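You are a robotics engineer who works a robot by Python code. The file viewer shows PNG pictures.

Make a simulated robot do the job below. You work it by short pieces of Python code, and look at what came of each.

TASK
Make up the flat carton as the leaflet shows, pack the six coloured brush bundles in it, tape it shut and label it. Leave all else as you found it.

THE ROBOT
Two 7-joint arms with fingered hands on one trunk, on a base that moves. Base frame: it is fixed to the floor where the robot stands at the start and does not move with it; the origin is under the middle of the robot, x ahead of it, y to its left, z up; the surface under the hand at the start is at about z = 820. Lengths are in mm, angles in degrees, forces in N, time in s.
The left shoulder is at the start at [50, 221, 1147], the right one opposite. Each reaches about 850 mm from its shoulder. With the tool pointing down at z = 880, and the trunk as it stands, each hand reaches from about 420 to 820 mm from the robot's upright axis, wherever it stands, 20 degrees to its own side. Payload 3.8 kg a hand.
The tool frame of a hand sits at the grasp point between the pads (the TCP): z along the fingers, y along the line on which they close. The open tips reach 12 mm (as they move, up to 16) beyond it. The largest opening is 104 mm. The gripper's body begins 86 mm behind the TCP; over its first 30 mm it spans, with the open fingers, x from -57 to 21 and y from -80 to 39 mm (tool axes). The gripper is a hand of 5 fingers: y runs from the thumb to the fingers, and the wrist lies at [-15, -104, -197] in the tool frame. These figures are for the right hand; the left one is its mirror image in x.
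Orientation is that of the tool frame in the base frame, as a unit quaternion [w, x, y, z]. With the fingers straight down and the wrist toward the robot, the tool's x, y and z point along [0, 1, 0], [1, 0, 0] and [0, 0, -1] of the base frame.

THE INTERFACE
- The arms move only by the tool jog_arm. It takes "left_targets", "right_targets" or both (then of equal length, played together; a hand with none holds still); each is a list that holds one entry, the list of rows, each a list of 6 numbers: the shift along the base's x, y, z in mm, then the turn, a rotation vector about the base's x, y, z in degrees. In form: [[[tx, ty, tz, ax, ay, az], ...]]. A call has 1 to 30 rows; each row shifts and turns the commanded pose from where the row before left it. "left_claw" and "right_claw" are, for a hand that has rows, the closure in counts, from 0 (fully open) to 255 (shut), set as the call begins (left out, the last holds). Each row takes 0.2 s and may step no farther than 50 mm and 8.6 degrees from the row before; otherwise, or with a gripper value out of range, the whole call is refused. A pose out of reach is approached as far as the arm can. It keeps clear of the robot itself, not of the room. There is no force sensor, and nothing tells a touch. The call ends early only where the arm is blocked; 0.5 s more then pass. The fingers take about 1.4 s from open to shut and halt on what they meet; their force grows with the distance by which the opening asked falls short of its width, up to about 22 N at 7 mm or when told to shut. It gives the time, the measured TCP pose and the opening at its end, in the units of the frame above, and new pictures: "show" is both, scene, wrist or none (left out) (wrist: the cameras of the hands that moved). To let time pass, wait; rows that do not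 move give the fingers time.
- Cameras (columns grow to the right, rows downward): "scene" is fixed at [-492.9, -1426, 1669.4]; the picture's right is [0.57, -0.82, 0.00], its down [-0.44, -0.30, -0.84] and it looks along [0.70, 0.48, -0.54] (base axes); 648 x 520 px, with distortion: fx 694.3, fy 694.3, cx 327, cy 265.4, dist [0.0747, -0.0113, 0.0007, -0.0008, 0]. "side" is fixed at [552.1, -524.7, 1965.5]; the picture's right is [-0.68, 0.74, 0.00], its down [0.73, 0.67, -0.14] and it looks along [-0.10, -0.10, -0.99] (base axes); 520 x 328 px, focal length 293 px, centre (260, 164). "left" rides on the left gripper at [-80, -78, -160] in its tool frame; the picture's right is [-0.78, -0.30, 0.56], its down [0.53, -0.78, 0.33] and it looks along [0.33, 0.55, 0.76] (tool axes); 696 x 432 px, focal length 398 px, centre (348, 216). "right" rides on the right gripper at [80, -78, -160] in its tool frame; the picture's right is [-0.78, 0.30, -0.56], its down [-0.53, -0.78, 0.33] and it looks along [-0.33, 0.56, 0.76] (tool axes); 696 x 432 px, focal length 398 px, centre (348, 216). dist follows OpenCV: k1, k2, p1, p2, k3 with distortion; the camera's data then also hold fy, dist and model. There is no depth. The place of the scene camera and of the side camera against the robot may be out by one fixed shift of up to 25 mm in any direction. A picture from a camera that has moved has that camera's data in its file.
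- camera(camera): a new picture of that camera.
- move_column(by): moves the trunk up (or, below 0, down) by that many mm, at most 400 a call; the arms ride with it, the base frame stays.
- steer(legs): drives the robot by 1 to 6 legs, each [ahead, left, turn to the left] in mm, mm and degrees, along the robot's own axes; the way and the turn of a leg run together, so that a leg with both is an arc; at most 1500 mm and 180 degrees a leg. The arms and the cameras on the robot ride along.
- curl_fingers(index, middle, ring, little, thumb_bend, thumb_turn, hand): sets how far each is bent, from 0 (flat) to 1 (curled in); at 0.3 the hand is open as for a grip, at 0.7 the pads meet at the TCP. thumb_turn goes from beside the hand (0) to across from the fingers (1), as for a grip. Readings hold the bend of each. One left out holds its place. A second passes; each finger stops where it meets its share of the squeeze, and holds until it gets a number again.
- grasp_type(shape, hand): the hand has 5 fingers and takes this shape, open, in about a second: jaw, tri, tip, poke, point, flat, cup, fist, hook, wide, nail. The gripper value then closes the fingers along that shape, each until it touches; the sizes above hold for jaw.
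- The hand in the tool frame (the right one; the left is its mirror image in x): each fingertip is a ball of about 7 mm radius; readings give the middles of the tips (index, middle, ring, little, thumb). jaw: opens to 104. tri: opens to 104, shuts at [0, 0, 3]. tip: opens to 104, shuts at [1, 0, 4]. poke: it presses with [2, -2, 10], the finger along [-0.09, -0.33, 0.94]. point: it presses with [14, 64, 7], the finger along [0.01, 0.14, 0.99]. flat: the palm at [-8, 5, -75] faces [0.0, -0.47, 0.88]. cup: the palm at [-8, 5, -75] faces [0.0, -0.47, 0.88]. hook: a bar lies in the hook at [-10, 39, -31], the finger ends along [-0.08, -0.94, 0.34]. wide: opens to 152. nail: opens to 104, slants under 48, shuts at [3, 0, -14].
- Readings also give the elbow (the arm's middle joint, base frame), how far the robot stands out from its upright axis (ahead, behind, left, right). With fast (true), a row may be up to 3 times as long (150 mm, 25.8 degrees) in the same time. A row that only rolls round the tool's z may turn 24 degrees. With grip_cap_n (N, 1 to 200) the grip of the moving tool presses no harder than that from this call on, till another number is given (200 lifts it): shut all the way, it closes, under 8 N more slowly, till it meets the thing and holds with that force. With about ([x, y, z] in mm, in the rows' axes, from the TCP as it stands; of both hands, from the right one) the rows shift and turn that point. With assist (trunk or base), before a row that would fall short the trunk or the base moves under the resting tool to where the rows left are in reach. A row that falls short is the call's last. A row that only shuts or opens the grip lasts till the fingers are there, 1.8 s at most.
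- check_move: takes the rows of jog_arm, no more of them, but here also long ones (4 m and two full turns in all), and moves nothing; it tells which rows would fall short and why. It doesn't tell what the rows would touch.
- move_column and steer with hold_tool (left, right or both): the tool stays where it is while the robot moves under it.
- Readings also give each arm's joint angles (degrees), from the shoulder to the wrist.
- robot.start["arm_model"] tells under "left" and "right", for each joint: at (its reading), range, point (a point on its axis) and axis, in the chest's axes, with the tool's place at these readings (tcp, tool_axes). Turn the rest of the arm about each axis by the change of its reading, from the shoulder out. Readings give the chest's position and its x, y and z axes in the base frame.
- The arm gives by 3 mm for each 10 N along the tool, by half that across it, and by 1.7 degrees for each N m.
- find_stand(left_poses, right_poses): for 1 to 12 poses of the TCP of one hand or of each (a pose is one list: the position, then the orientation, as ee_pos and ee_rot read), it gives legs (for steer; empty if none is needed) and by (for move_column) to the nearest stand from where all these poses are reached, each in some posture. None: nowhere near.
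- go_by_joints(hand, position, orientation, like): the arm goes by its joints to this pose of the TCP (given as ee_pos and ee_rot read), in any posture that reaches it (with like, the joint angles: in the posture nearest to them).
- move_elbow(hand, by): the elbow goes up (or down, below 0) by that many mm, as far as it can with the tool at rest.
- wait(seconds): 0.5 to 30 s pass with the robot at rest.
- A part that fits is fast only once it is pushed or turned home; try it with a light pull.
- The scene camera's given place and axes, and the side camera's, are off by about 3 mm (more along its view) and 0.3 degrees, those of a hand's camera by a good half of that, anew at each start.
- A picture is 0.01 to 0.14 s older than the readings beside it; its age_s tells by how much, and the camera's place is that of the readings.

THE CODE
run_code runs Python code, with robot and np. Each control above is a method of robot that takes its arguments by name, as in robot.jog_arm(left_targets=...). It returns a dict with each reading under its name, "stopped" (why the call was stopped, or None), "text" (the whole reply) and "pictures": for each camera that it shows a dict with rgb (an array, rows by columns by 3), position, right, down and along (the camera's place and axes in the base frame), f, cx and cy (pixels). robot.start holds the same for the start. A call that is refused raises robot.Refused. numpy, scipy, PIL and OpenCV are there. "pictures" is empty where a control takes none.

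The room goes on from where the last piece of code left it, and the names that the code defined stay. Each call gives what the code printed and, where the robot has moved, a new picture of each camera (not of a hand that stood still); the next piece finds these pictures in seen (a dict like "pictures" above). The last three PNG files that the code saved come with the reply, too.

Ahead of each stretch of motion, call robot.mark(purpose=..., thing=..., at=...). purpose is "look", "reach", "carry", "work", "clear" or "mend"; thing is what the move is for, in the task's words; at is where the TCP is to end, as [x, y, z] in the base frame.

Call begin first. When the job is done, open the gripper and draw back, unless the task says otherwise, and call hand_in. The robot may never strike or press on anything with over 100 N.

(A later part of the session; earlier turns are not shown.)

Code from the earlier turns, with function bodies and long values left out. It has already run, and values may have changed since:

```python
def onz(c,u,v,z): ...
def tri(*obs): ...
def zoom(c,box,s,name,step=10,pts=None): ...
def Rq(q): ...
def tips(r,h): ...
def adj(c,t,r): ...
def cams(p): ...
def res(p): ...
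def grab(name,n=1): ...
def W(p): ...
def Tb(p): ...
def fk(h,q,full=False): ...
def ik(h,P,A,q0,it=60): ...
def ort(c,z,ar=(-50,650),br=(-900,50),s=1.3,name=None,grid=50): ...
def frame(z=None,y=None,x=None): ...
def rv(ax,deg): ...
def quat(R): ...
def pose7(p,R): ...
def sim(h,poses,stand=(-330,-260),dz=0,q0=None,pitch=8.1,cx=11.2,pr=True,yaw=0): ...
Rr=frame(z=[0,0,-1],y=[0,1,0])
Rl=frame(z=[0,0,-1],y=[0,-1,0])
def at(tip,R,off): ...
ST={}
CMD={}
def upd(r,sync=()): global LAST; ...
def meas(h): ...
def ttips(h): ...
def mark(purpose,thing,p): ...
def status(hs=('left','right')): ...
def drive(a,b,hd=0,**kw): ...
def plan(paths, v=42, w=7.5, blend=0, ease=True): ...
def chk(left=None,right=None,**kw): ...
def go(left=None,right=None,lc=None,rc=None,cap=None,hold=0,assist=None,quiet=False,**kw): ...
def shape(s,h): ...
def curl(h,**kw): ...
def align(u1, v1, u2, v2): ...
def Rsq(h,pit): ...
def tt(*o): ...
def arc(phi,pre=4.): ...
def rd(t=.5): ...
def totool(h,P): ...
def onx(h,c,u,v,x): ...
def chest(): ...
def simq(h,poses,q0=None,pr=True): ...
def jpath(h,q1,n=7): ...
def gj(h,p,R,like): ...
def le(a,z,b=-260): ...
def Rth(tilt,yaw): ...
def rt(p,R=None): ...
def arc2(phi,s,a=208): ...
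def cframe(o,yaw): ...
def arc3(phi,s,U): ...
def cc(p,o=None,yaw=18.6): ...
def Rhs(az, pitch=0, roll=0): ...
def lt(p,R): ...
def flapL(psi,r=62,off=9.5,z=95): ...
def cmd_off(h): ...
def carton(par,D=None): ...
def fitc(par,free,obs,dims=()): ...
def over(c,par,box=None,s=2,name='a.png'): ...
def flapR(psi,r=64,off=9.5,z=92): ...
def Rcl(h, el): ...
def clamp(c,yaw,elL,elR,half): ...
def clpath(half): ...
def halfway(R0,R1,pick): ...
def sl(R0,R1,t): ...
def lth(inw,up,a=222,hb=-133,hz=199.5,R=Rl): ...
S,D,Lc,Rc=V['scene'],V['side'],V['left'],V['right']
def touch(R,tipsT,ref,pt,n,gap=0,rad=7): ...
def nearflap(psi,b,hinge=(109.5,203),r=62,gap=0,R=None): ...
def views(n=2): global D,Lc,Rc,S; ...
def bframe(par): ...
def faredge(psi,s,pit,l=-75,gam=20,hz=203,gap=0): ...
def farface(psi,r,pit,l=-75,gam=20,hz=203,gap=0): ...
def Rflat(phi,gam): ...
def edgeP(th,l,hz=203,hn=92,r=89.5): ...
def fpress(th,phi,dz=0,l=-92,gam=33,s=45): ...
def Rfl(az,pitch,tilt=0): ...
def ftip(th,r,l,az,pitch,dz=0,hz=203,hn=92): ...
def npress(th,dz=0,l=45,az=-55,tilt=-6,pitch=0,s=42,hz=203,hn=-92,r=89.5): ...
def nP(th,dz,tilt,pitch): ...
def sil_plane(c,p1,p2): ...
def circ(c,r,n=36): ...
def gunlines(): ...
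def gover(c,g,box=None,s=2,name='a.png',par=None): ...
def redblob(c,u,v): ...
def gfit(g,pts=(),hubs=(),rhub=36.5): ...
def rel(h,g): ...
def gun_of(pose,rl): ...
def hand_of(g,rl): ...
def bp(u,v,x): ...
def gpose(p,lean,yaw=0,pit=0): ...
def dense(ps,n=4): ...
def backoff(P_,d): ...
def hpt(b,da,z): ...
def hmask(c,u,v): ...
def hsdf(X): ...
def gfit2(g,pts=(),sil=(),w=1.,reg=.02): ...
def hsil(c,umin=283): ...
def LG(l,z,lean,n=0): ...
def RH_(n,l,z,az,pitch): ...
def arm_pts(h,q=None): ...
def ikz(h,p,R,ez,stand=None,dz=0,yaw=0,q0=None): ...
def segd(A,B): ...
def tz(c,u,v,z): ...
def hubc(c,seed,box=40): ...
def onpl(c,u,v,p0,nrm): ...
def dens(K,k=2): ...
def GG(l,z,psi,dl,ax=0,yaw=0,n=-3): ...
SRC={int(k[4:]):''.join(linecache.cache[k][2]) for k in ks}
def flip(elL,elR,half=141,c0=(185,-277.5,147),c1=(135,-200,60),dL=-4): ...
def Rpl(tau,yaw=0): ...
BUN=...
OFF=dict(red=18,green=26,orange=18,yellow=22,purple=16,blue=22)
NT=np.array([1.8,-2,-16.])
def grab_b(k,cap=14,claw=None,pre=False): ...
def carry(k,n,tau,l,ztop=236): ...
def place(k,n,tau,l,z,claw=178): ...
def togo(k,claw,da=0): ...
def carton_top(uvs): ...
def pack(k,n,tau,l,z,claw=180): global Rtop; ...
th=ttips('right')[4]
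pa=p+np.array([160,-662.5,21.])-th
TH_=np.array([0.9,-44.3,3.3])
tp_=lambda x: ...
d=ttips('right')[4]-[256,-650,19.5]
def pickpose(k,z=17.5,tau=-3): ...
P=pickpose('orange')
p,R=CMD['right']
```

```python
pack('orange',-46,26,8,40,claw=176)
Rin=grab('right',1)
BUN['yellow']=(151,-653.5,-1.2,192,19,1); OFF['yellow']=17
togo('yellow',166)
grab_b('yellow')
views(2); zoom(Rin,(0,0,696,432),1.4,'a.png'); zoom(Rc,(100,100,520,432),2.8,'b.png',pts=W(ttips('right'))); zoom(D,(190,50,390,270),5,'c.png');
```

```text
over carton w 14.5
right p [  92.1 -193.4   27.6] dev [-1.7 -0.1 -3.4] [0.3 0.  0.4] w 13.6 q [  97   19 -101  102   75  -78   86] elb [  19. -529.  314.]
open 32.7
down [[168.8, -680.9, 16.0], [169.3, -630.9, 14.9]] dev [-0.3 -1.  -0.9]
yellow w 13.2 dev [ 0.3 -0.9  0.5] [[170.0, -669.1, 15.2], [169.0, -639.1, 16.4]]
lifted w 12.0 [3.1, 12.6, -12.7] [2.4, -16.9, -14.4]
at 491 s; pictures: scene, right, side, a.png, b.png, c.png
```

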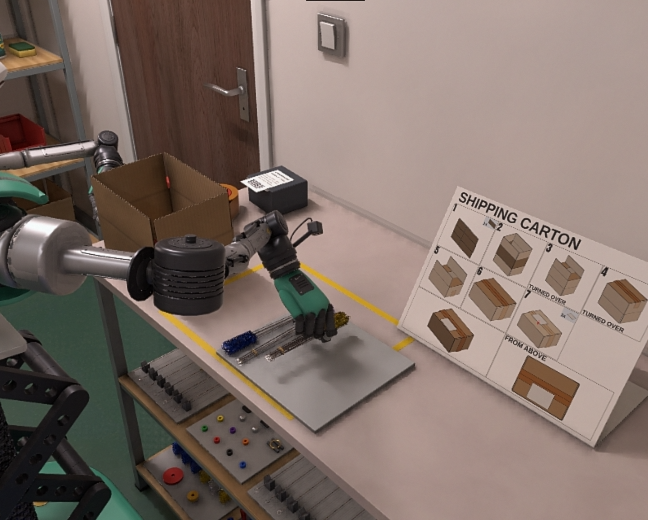

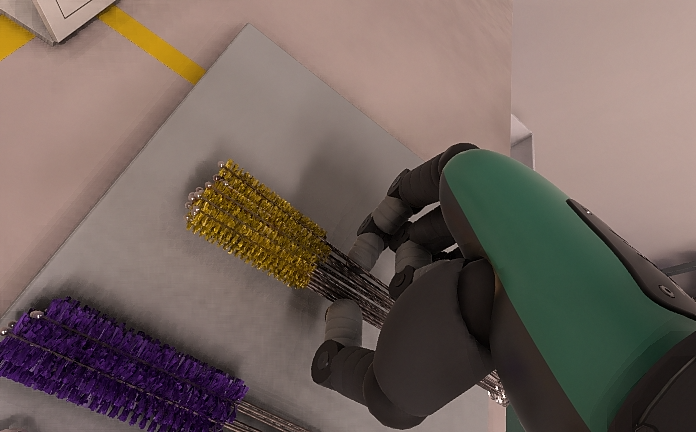

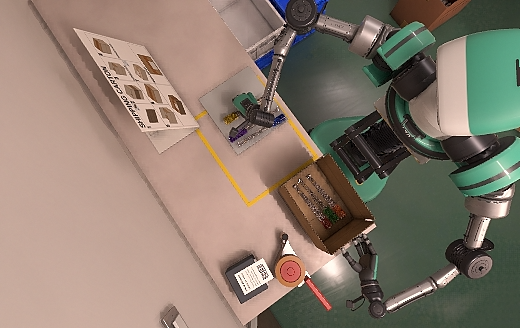

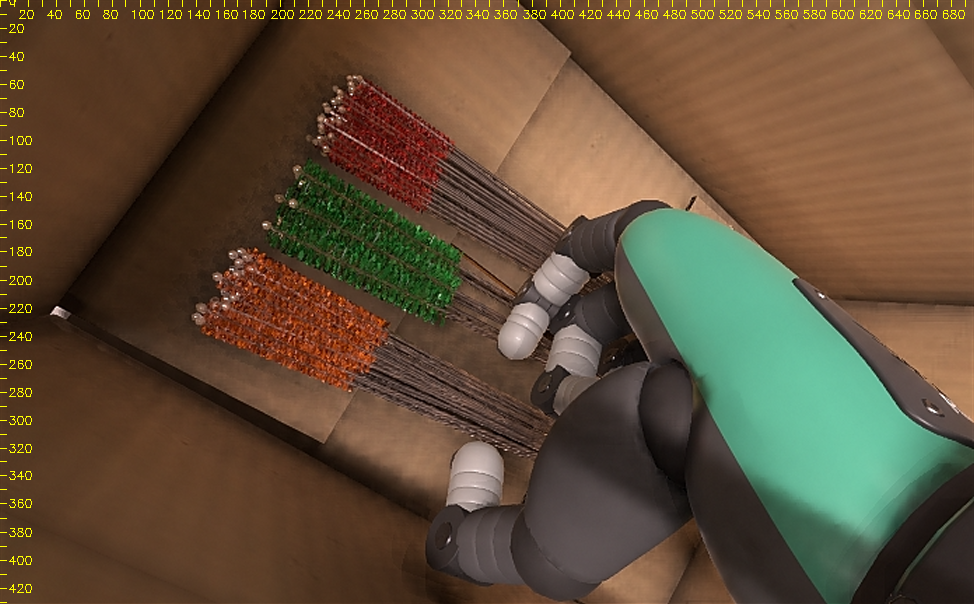

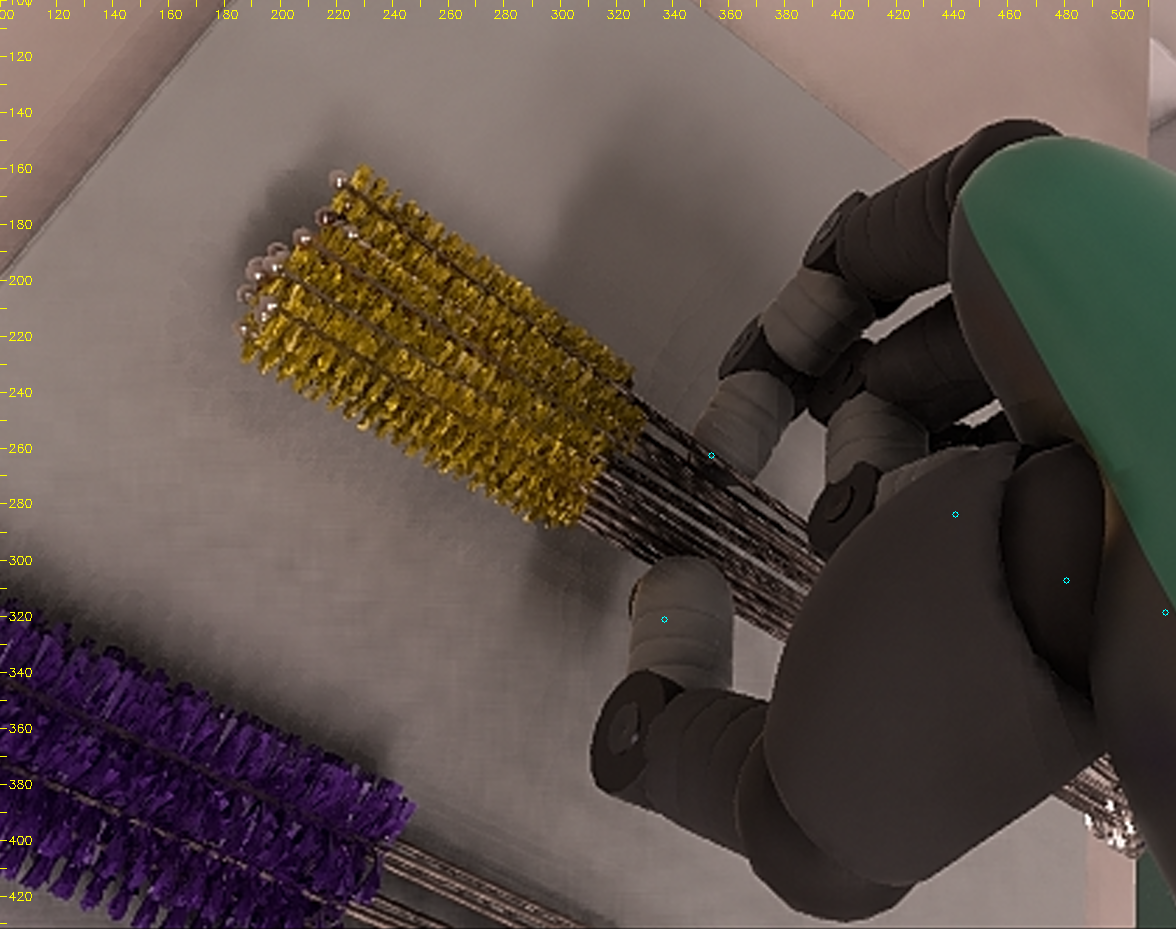

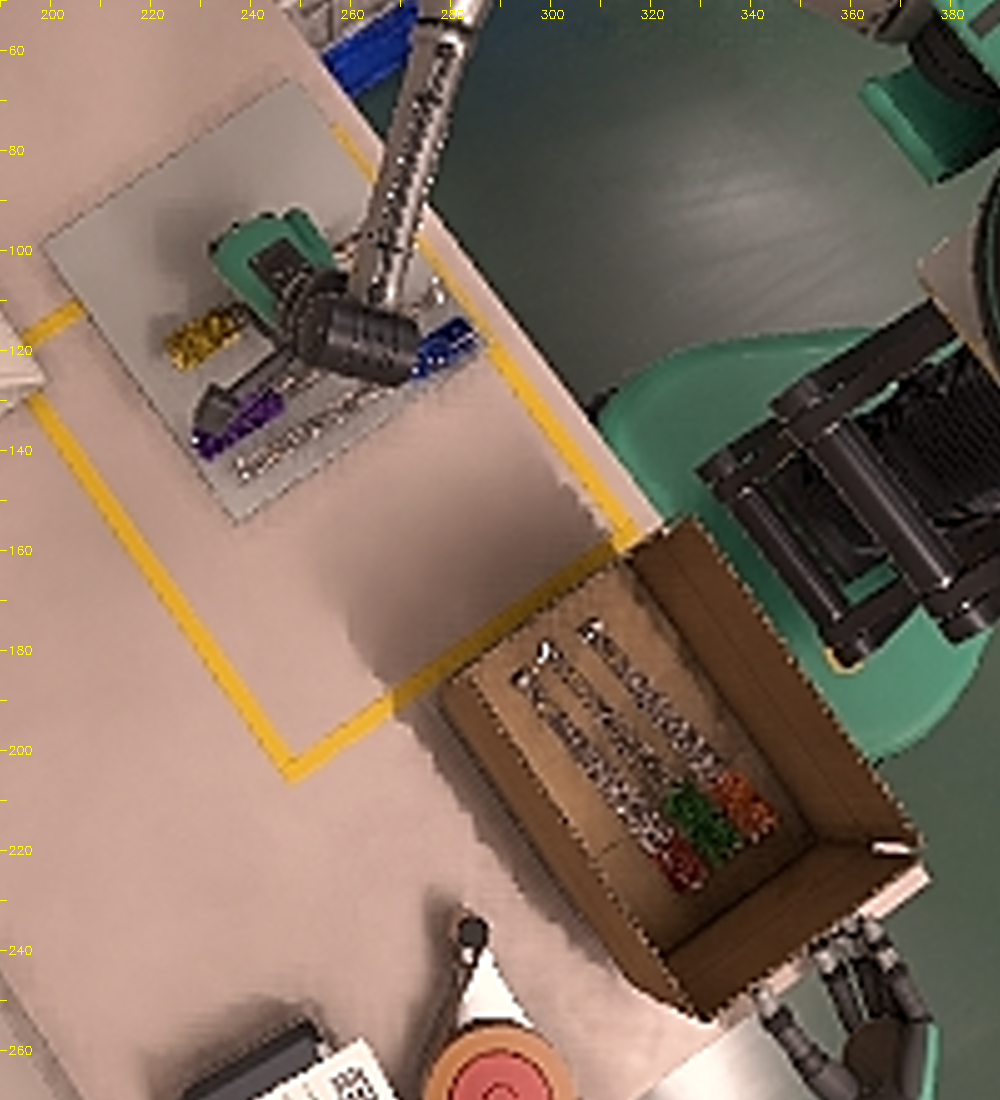

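```python
CC=np.array([134.5,-199.3,0])
pack('yellow',11,15,12,43,claw=180)
Rin=grab('right',1)
BUN['purple']=(154,-596.5,-.5,237,14,1); OFF['purple']=17
def pickpose(k,z=18.5,tau=-2):
    a,b,y,L,w,s=BUN[k]; R=Rpl(tau,y-90); return (np.array([a,b,z])+rv('z',y).apply([OFF[k]*s,0,0])-R.apply(NT),R)
togo('purple',170)
grab_b('purple')
views(2); zoom(Rin,(0,0,696,432),1.4,'a.png'); zoom(Rc,(100,100,520,432),2.8,'b.png',pts=W(ttips('right'))); zoom(D,(190,50,390,270),5,'c.png');
```

```text
over carton w 12.1
right p [ 146.5 -189.9   30.9] dev [ 1.4 -0.8 -2.9] [0.1 0.1 0.2] w 12.0 q [  98   17 -103   99   66  -75   88] elb [  21. -516.  323.]
open 30.8
down [[170.3, -622.8, 23.8], [169.9, -573.8, 27.6]] dev [-0.3 -0.9  8.7]
purple w 10.2 dev [-0.4 -0.2  4.7] [[173.9, -609.2, 20.7], [172.0, -582.9, 22.8]]
lifted w 9.6 [5.1, 12.4, -13.0] [3.2, -14.0, -14.6]
at 508 s; pictures: scene, right, side, a.png, b.png, c.png
```

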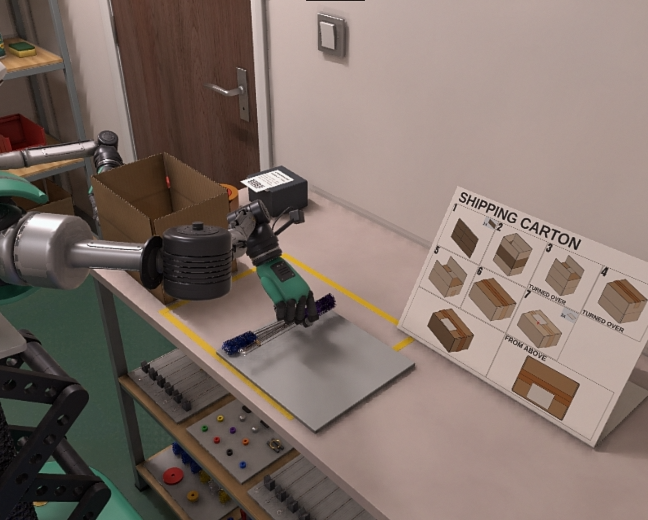

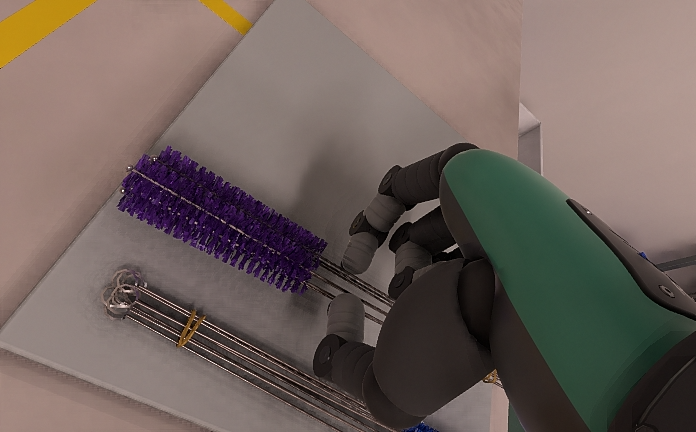

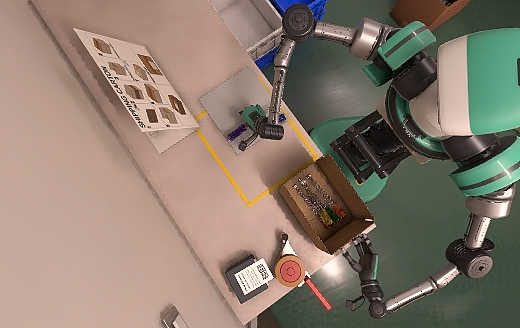

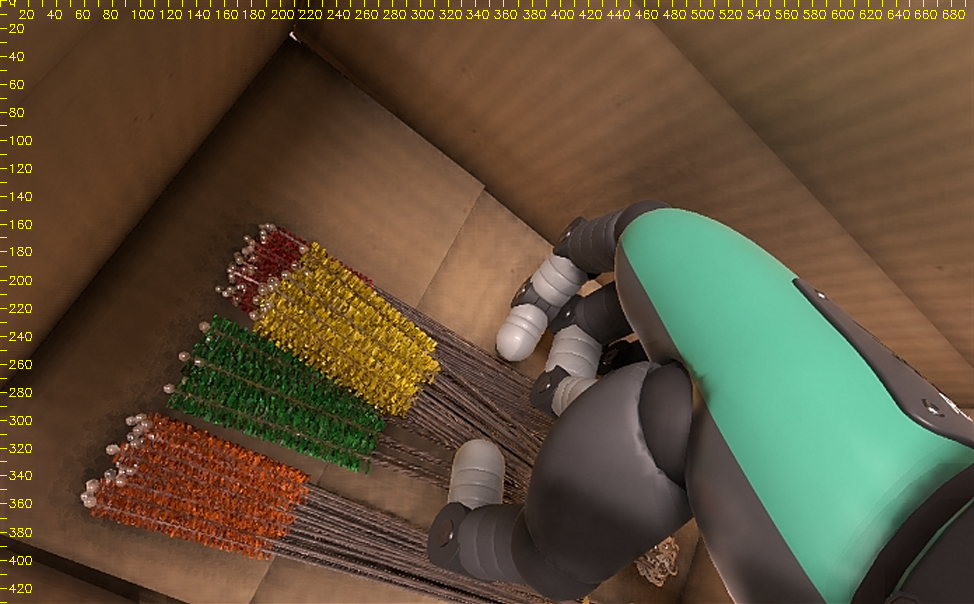

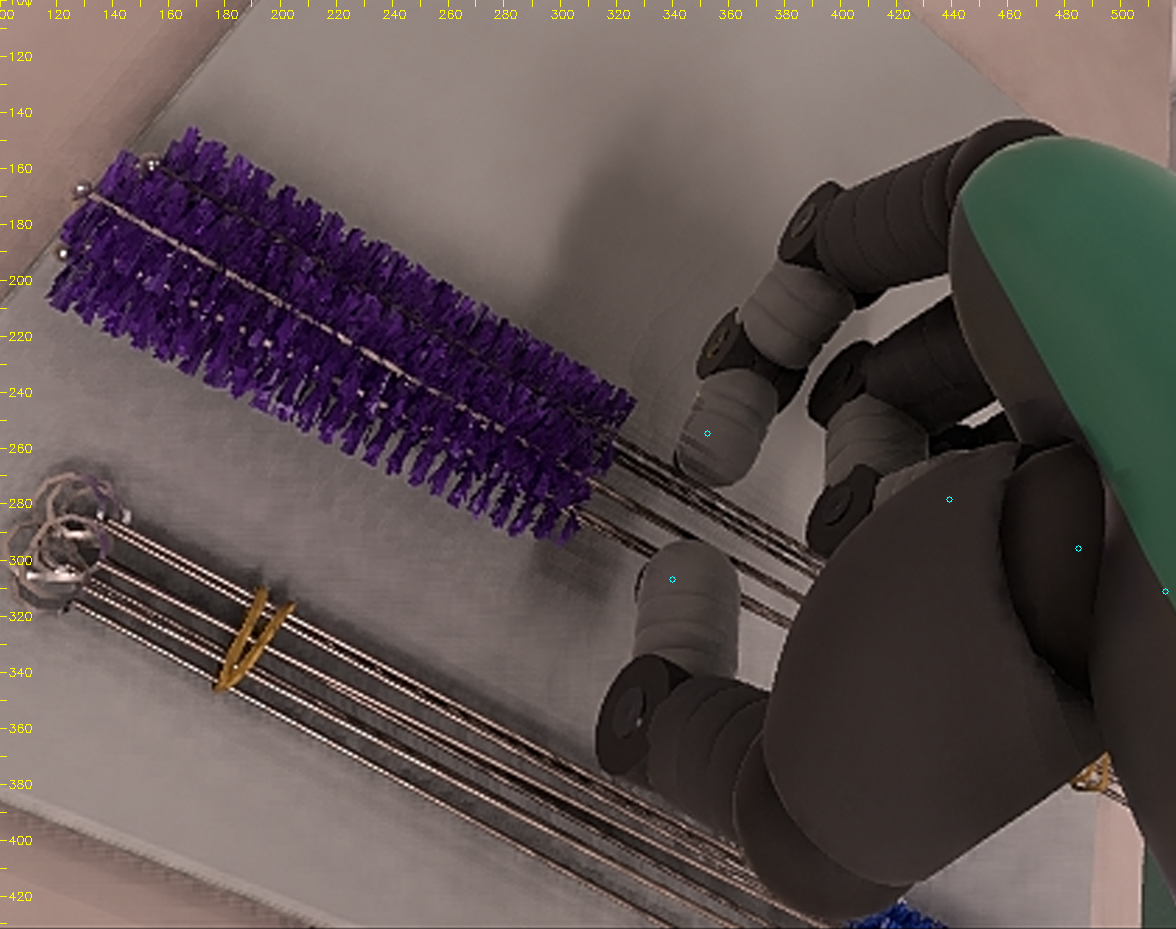

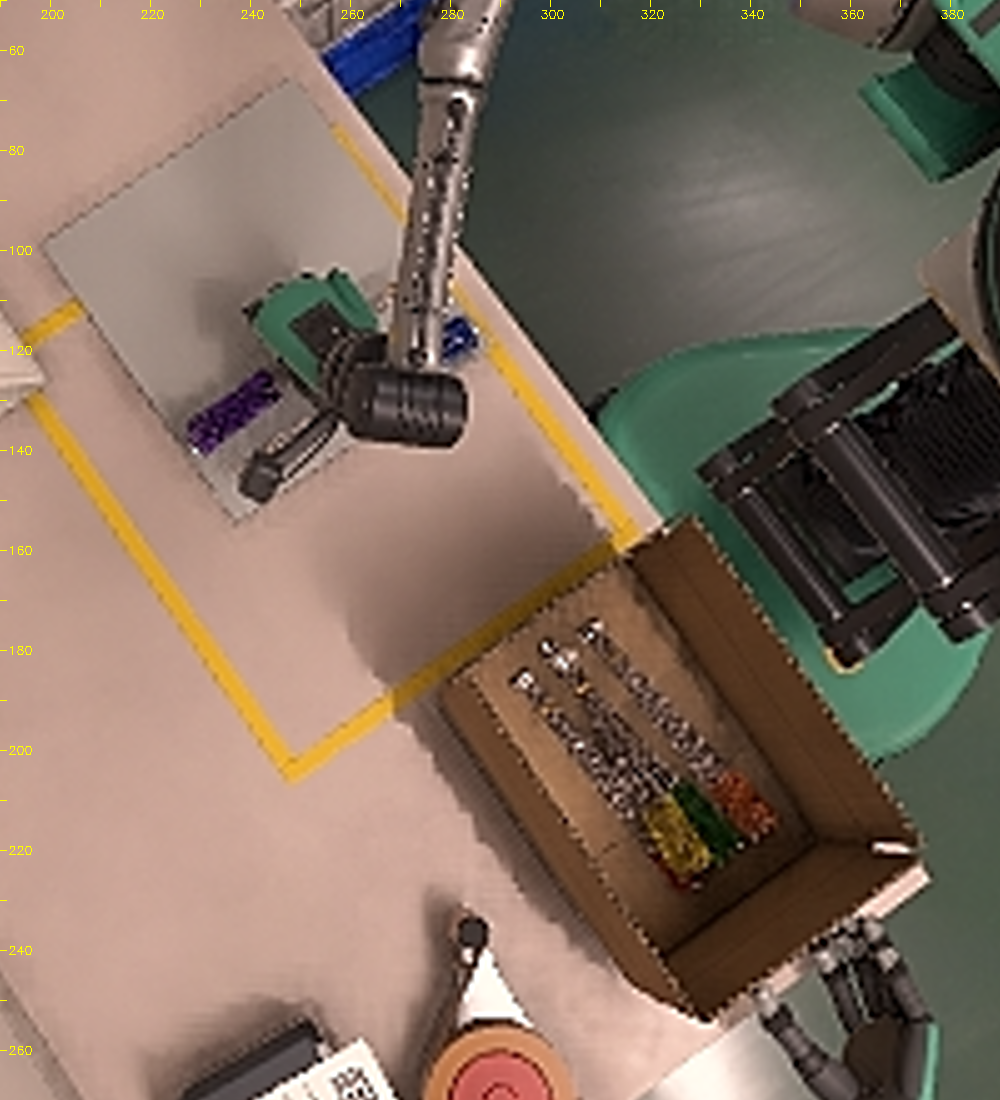

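```python
ort(Rc,17,(0,310),(-700,-480),3.4,'c.png',grid=50)
mark('carry','purple brush bundle',CC+[-26,17,40])
go(right=carry('purple',-26,21,17),blend=1)
views(3); ort(D,232,(0,280),(-380,-20),3,'a.png',grid=50); zoom(Rc,(0,0,696,432),1.5,'b.png');
```

```text
right p [ 107.4 -183.6  223.7] dev [ 0.2  0.5 -3.2] [-0.   0.2  0.2] w 9.5 q [114  17 -87  98  90 -93  81] elb [   9. -518.  407.]
at 512 s; pictures: scene, right, side, c.png, a.png, b.png
```

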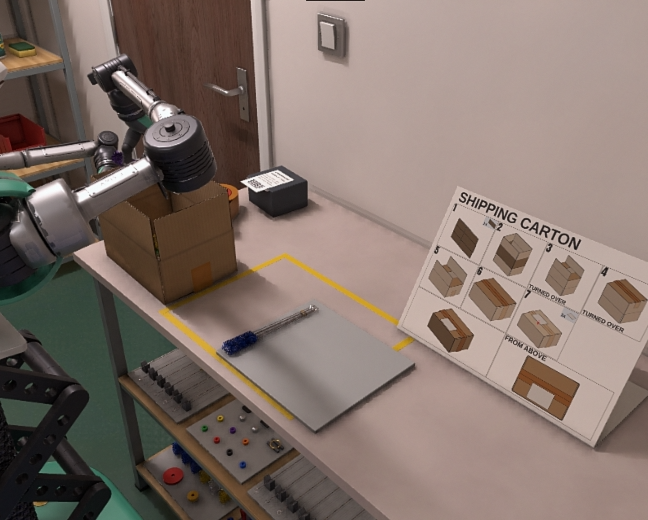

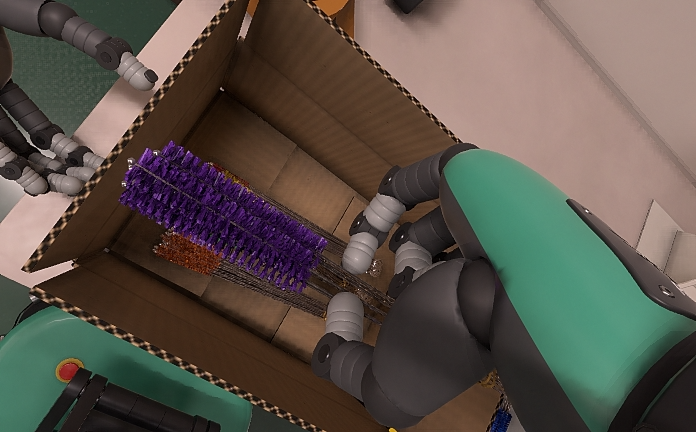

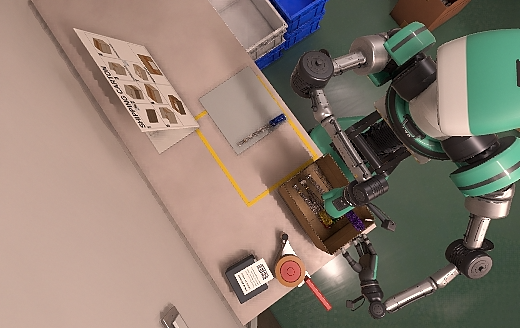

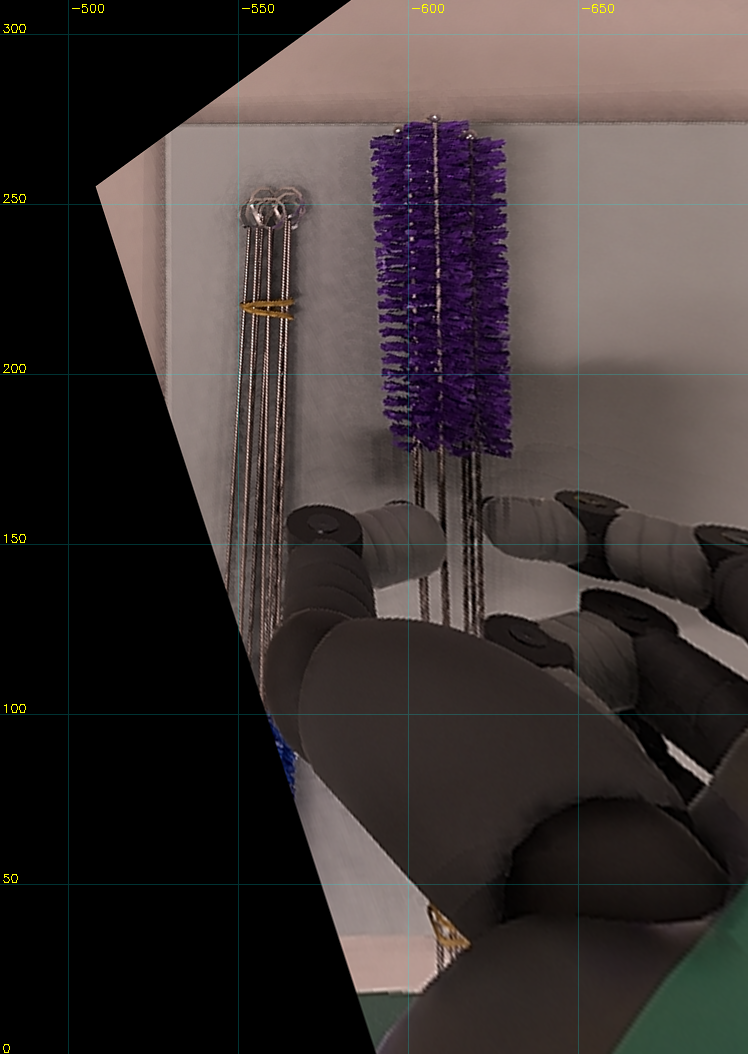

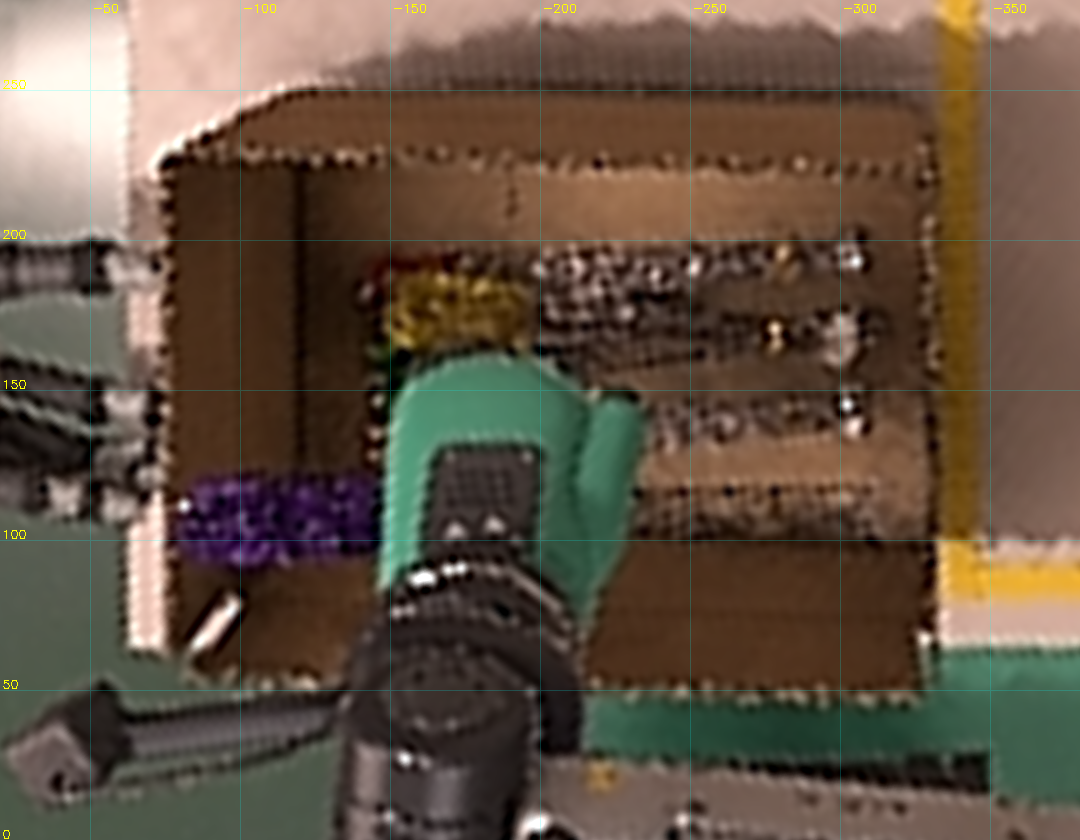

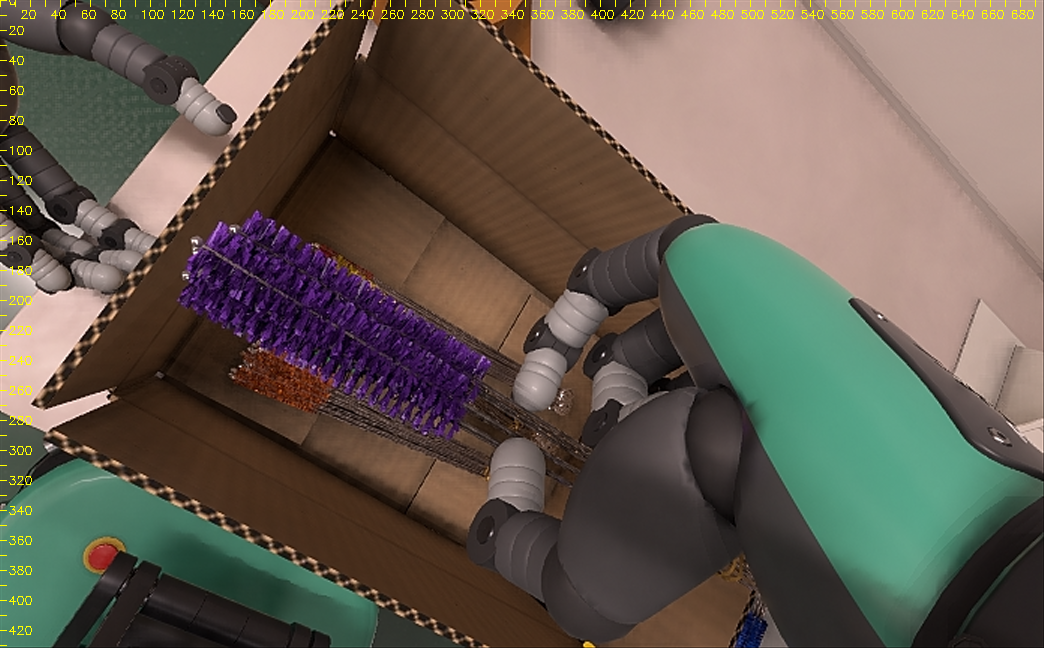

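```python
place('purple',-26,21,17,50,184)
Rin=grab('right',1)
BUN['blue']=(145,-554.8,-2.8,216,16,-1); OFF['blue']=10
togo('blue',166)
grab_b('blue')
views(2); zoom(Rin,(0,0,696,432),1.4,'a.png'); zoom(Rc,(100,100,520,432),2.8,'b.png',pts=W(ttips('right'))); zoom(D,(190,50,390,270),5,'c.png');
```

```text
right p [ 106.7 -184.4   37.7] dev [-0.4 -0.3 -3.2] [ 0.4 -0.1 -0.1] w 9.6 q [ 100   16 -102  102   73  -77   89] elb [  18. -516.  329.]
open 31.4
down [[134.1, -583.1, 16.5], [135.0, -531.8, 17.3]] dev [ 0.1 -1.5 -0.9]
blue w 12.1 dev [-0.  -1.6 -0.6] [[136.2, -567.9, 15.4], [136.8, -540.5, 17.0]]
lifted w 11.1 [4.0, 11.8, -12.8] [4.0, -15.4, -14.4]
at 524 s; pictures: scene, right, side, a.png, b.png, c.png
```

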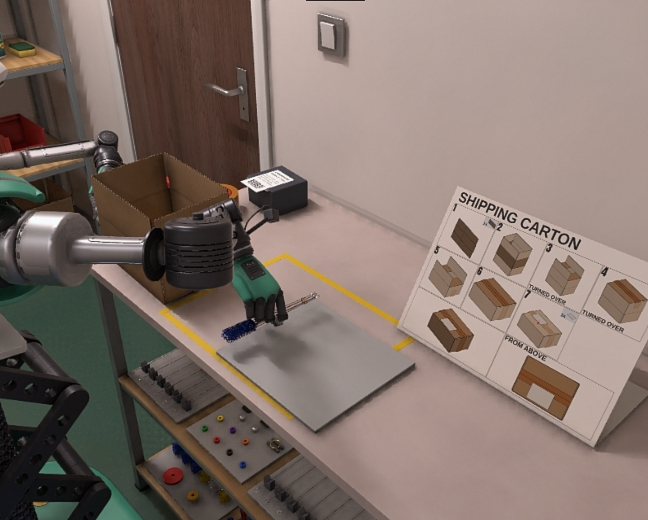

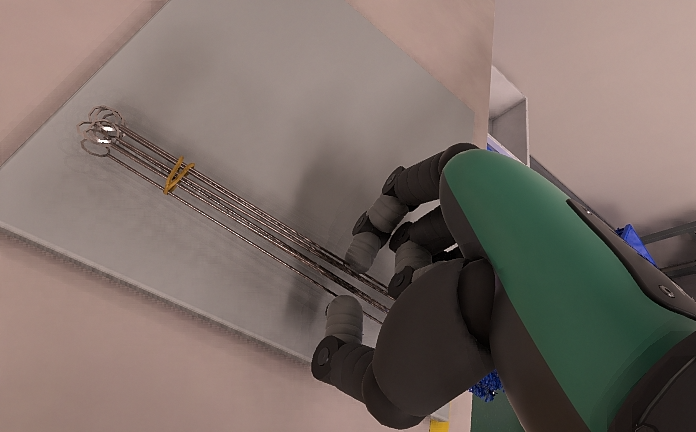

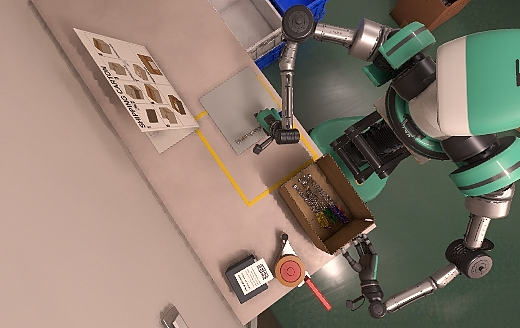

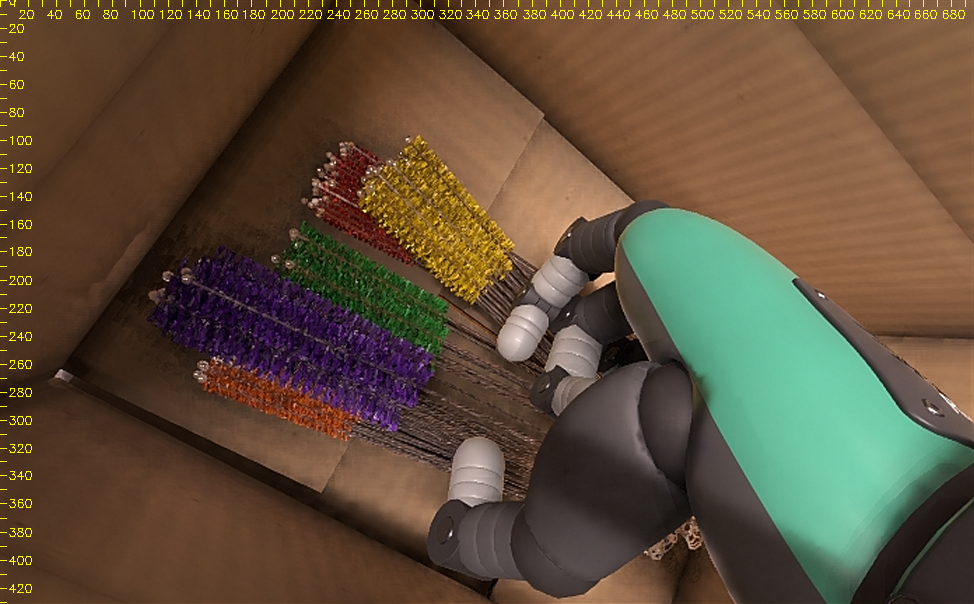

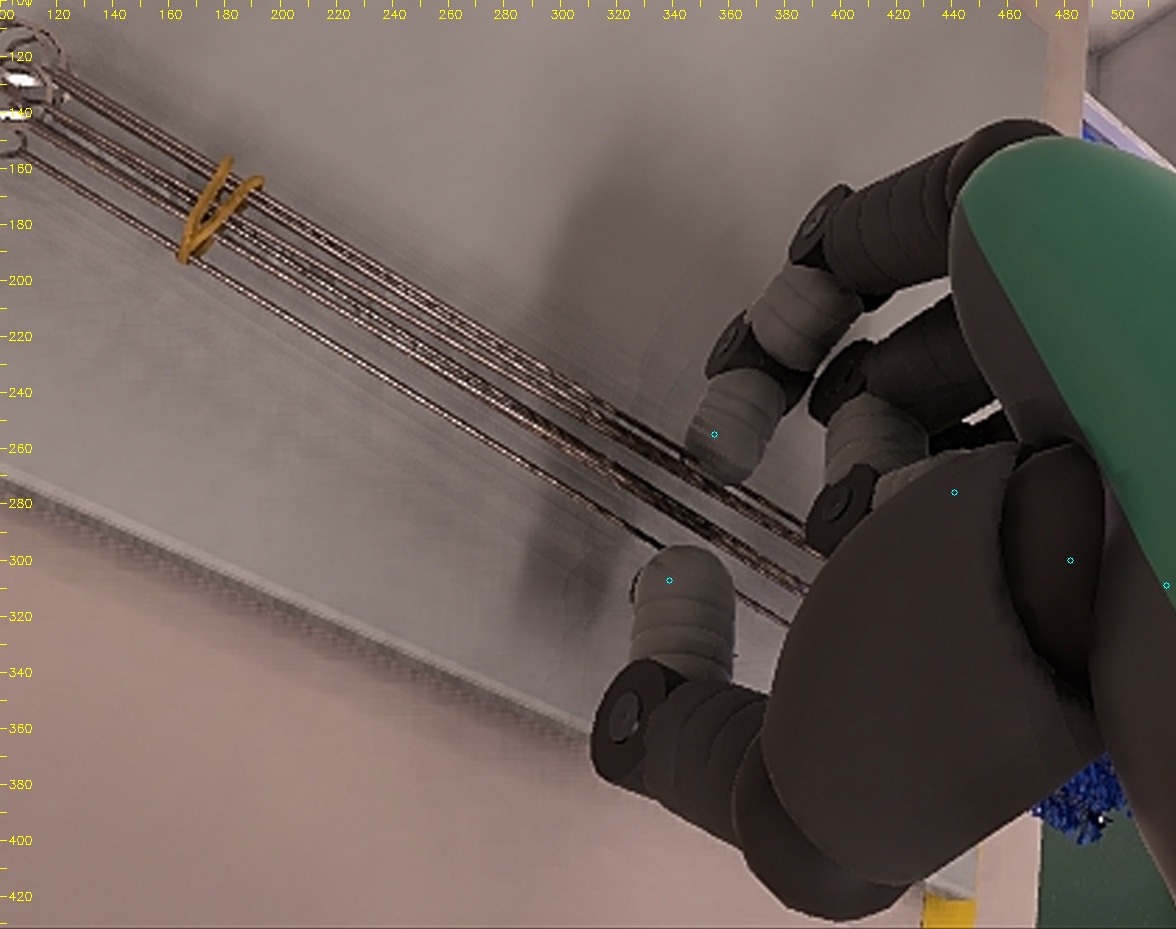

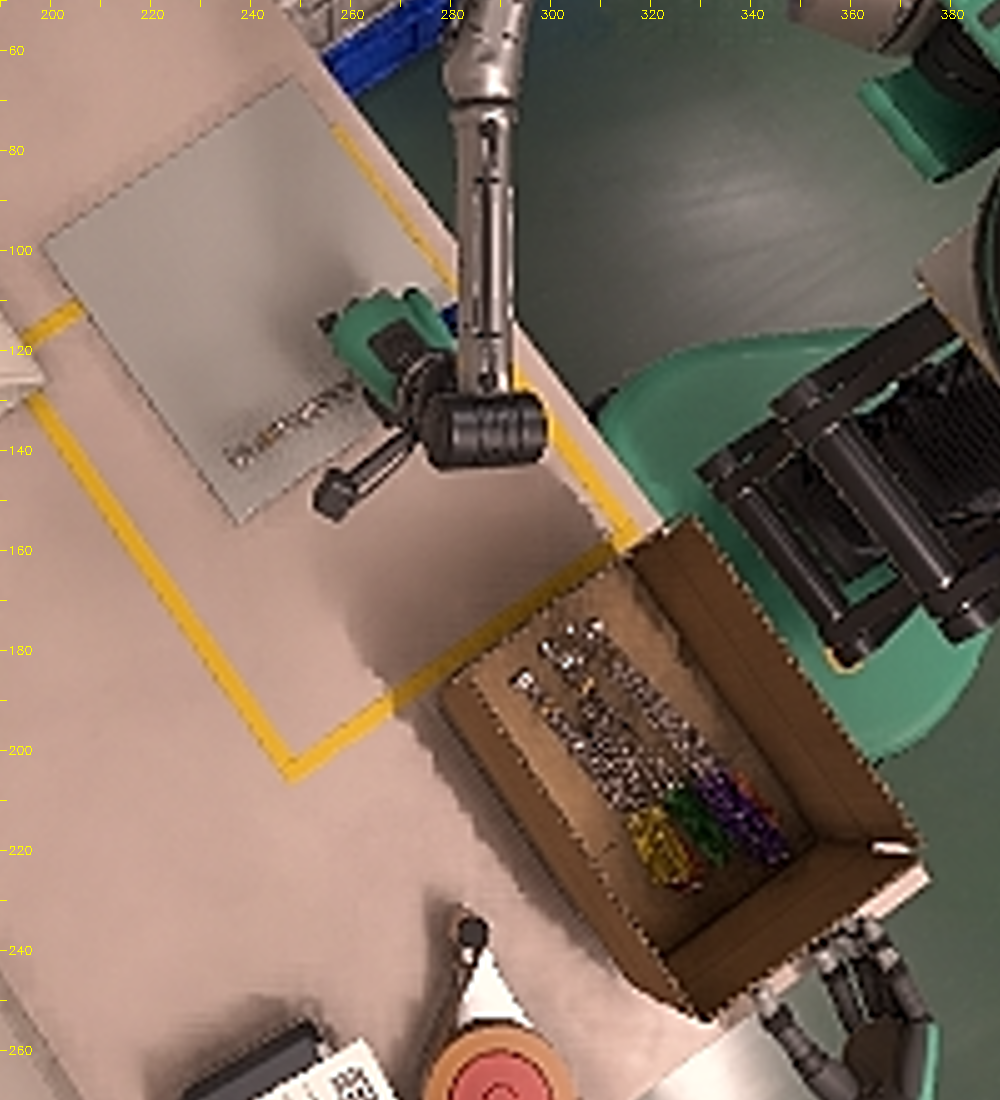

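```python
pack('blue',2,18,-11,55,claw=182)
views(2); zoom(Rc,(0,0,696,432),1.4,'a.png'); zoom(D,(260,130,390,270),7,'c.png')
for i in (50,51,56,57): print('#####',i); print(SRC[i])
print(Rl.as_matrix().round(2),Rr.as_matrix().round(2))
```

```text
over carton w 11.1
right p [ 137.9 -212.1   42.5] dev [ 2.3  0.  -3.3] [ 0.1  0.1 -0.1] w 11.0 q [ 102   20 -105  102   72  -73   86] elb [  17. -536.  341.]
open 30.4
##### 50

mark('work','hold the carton square',CMD['right'][0]+[0,0,-9])
go(right=[(CMD['right'][0]+[2,0,-9],rv('a',-1)*CMD['right'][1])],v=5)
print(ttips('right')[:3])
mark('reach','left short flap',PL[-1][0])
go(left=PL,blend=.5,v=38)
print([cc(p) for p in ttips('left')]); status(['right'])

##### 51

mark('work','left short flap',FOLD[-1][0])
go(left=FOLD,blend=.3,v=22)
print([cc(p) for p in ttips('left')]); status(['right'])
L15=grab('left',1); S15=grab('scene',1); Image.fromarray(L15['rgb']).save('a.png')
BACK=[lt(flapL(ps),Rhs(az,8)) for ps,az in[(120,12),(100,2),(80,-8),(60,-15)]]
go(left=BACK,blend=.3,v=25)

##### 56

pr=(CMD['right'][0]+[0,0,-3],CMD['right'][1])
mark('reach','right short flap',PL[-1][0])
go(PL,[pr]*4,blend=.4,v=38,quiet=True)
mark('work','right short flap',FOLD[-1][0])
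go(left=FOLD,blend=.3,v=22)
print(ttips('left')); status(['right'])

##### 57

BACK=[lt(flapR(ps,r=66),Rhs(az,4)) for ps,az in[(135,-10),(110,-6),(85,-5)]]+[lt([120,-175,92],Rhs(-5,4))]
mark('clear','right short flap',BACK[-1][0])
go(left=BACK,blend=.3,v=28)
L17=grab('left',2); S17=grab('scene',2)
P2=dict(PAR,lft0=42,rgt0=90); over(L17,P2); over(S17,P2,(70,110,300,300),5,'b.png')

[[ 1.  0.  0.]
 [ 0. -1.  0.]
 [ 0.  0. -1.]] [[-1.  0.  0.]
 [ 0.  1.  0.]
 [ 0.  0. -1.]]
at 533 s; pictures: scene, right, side, a.png, c.png
```

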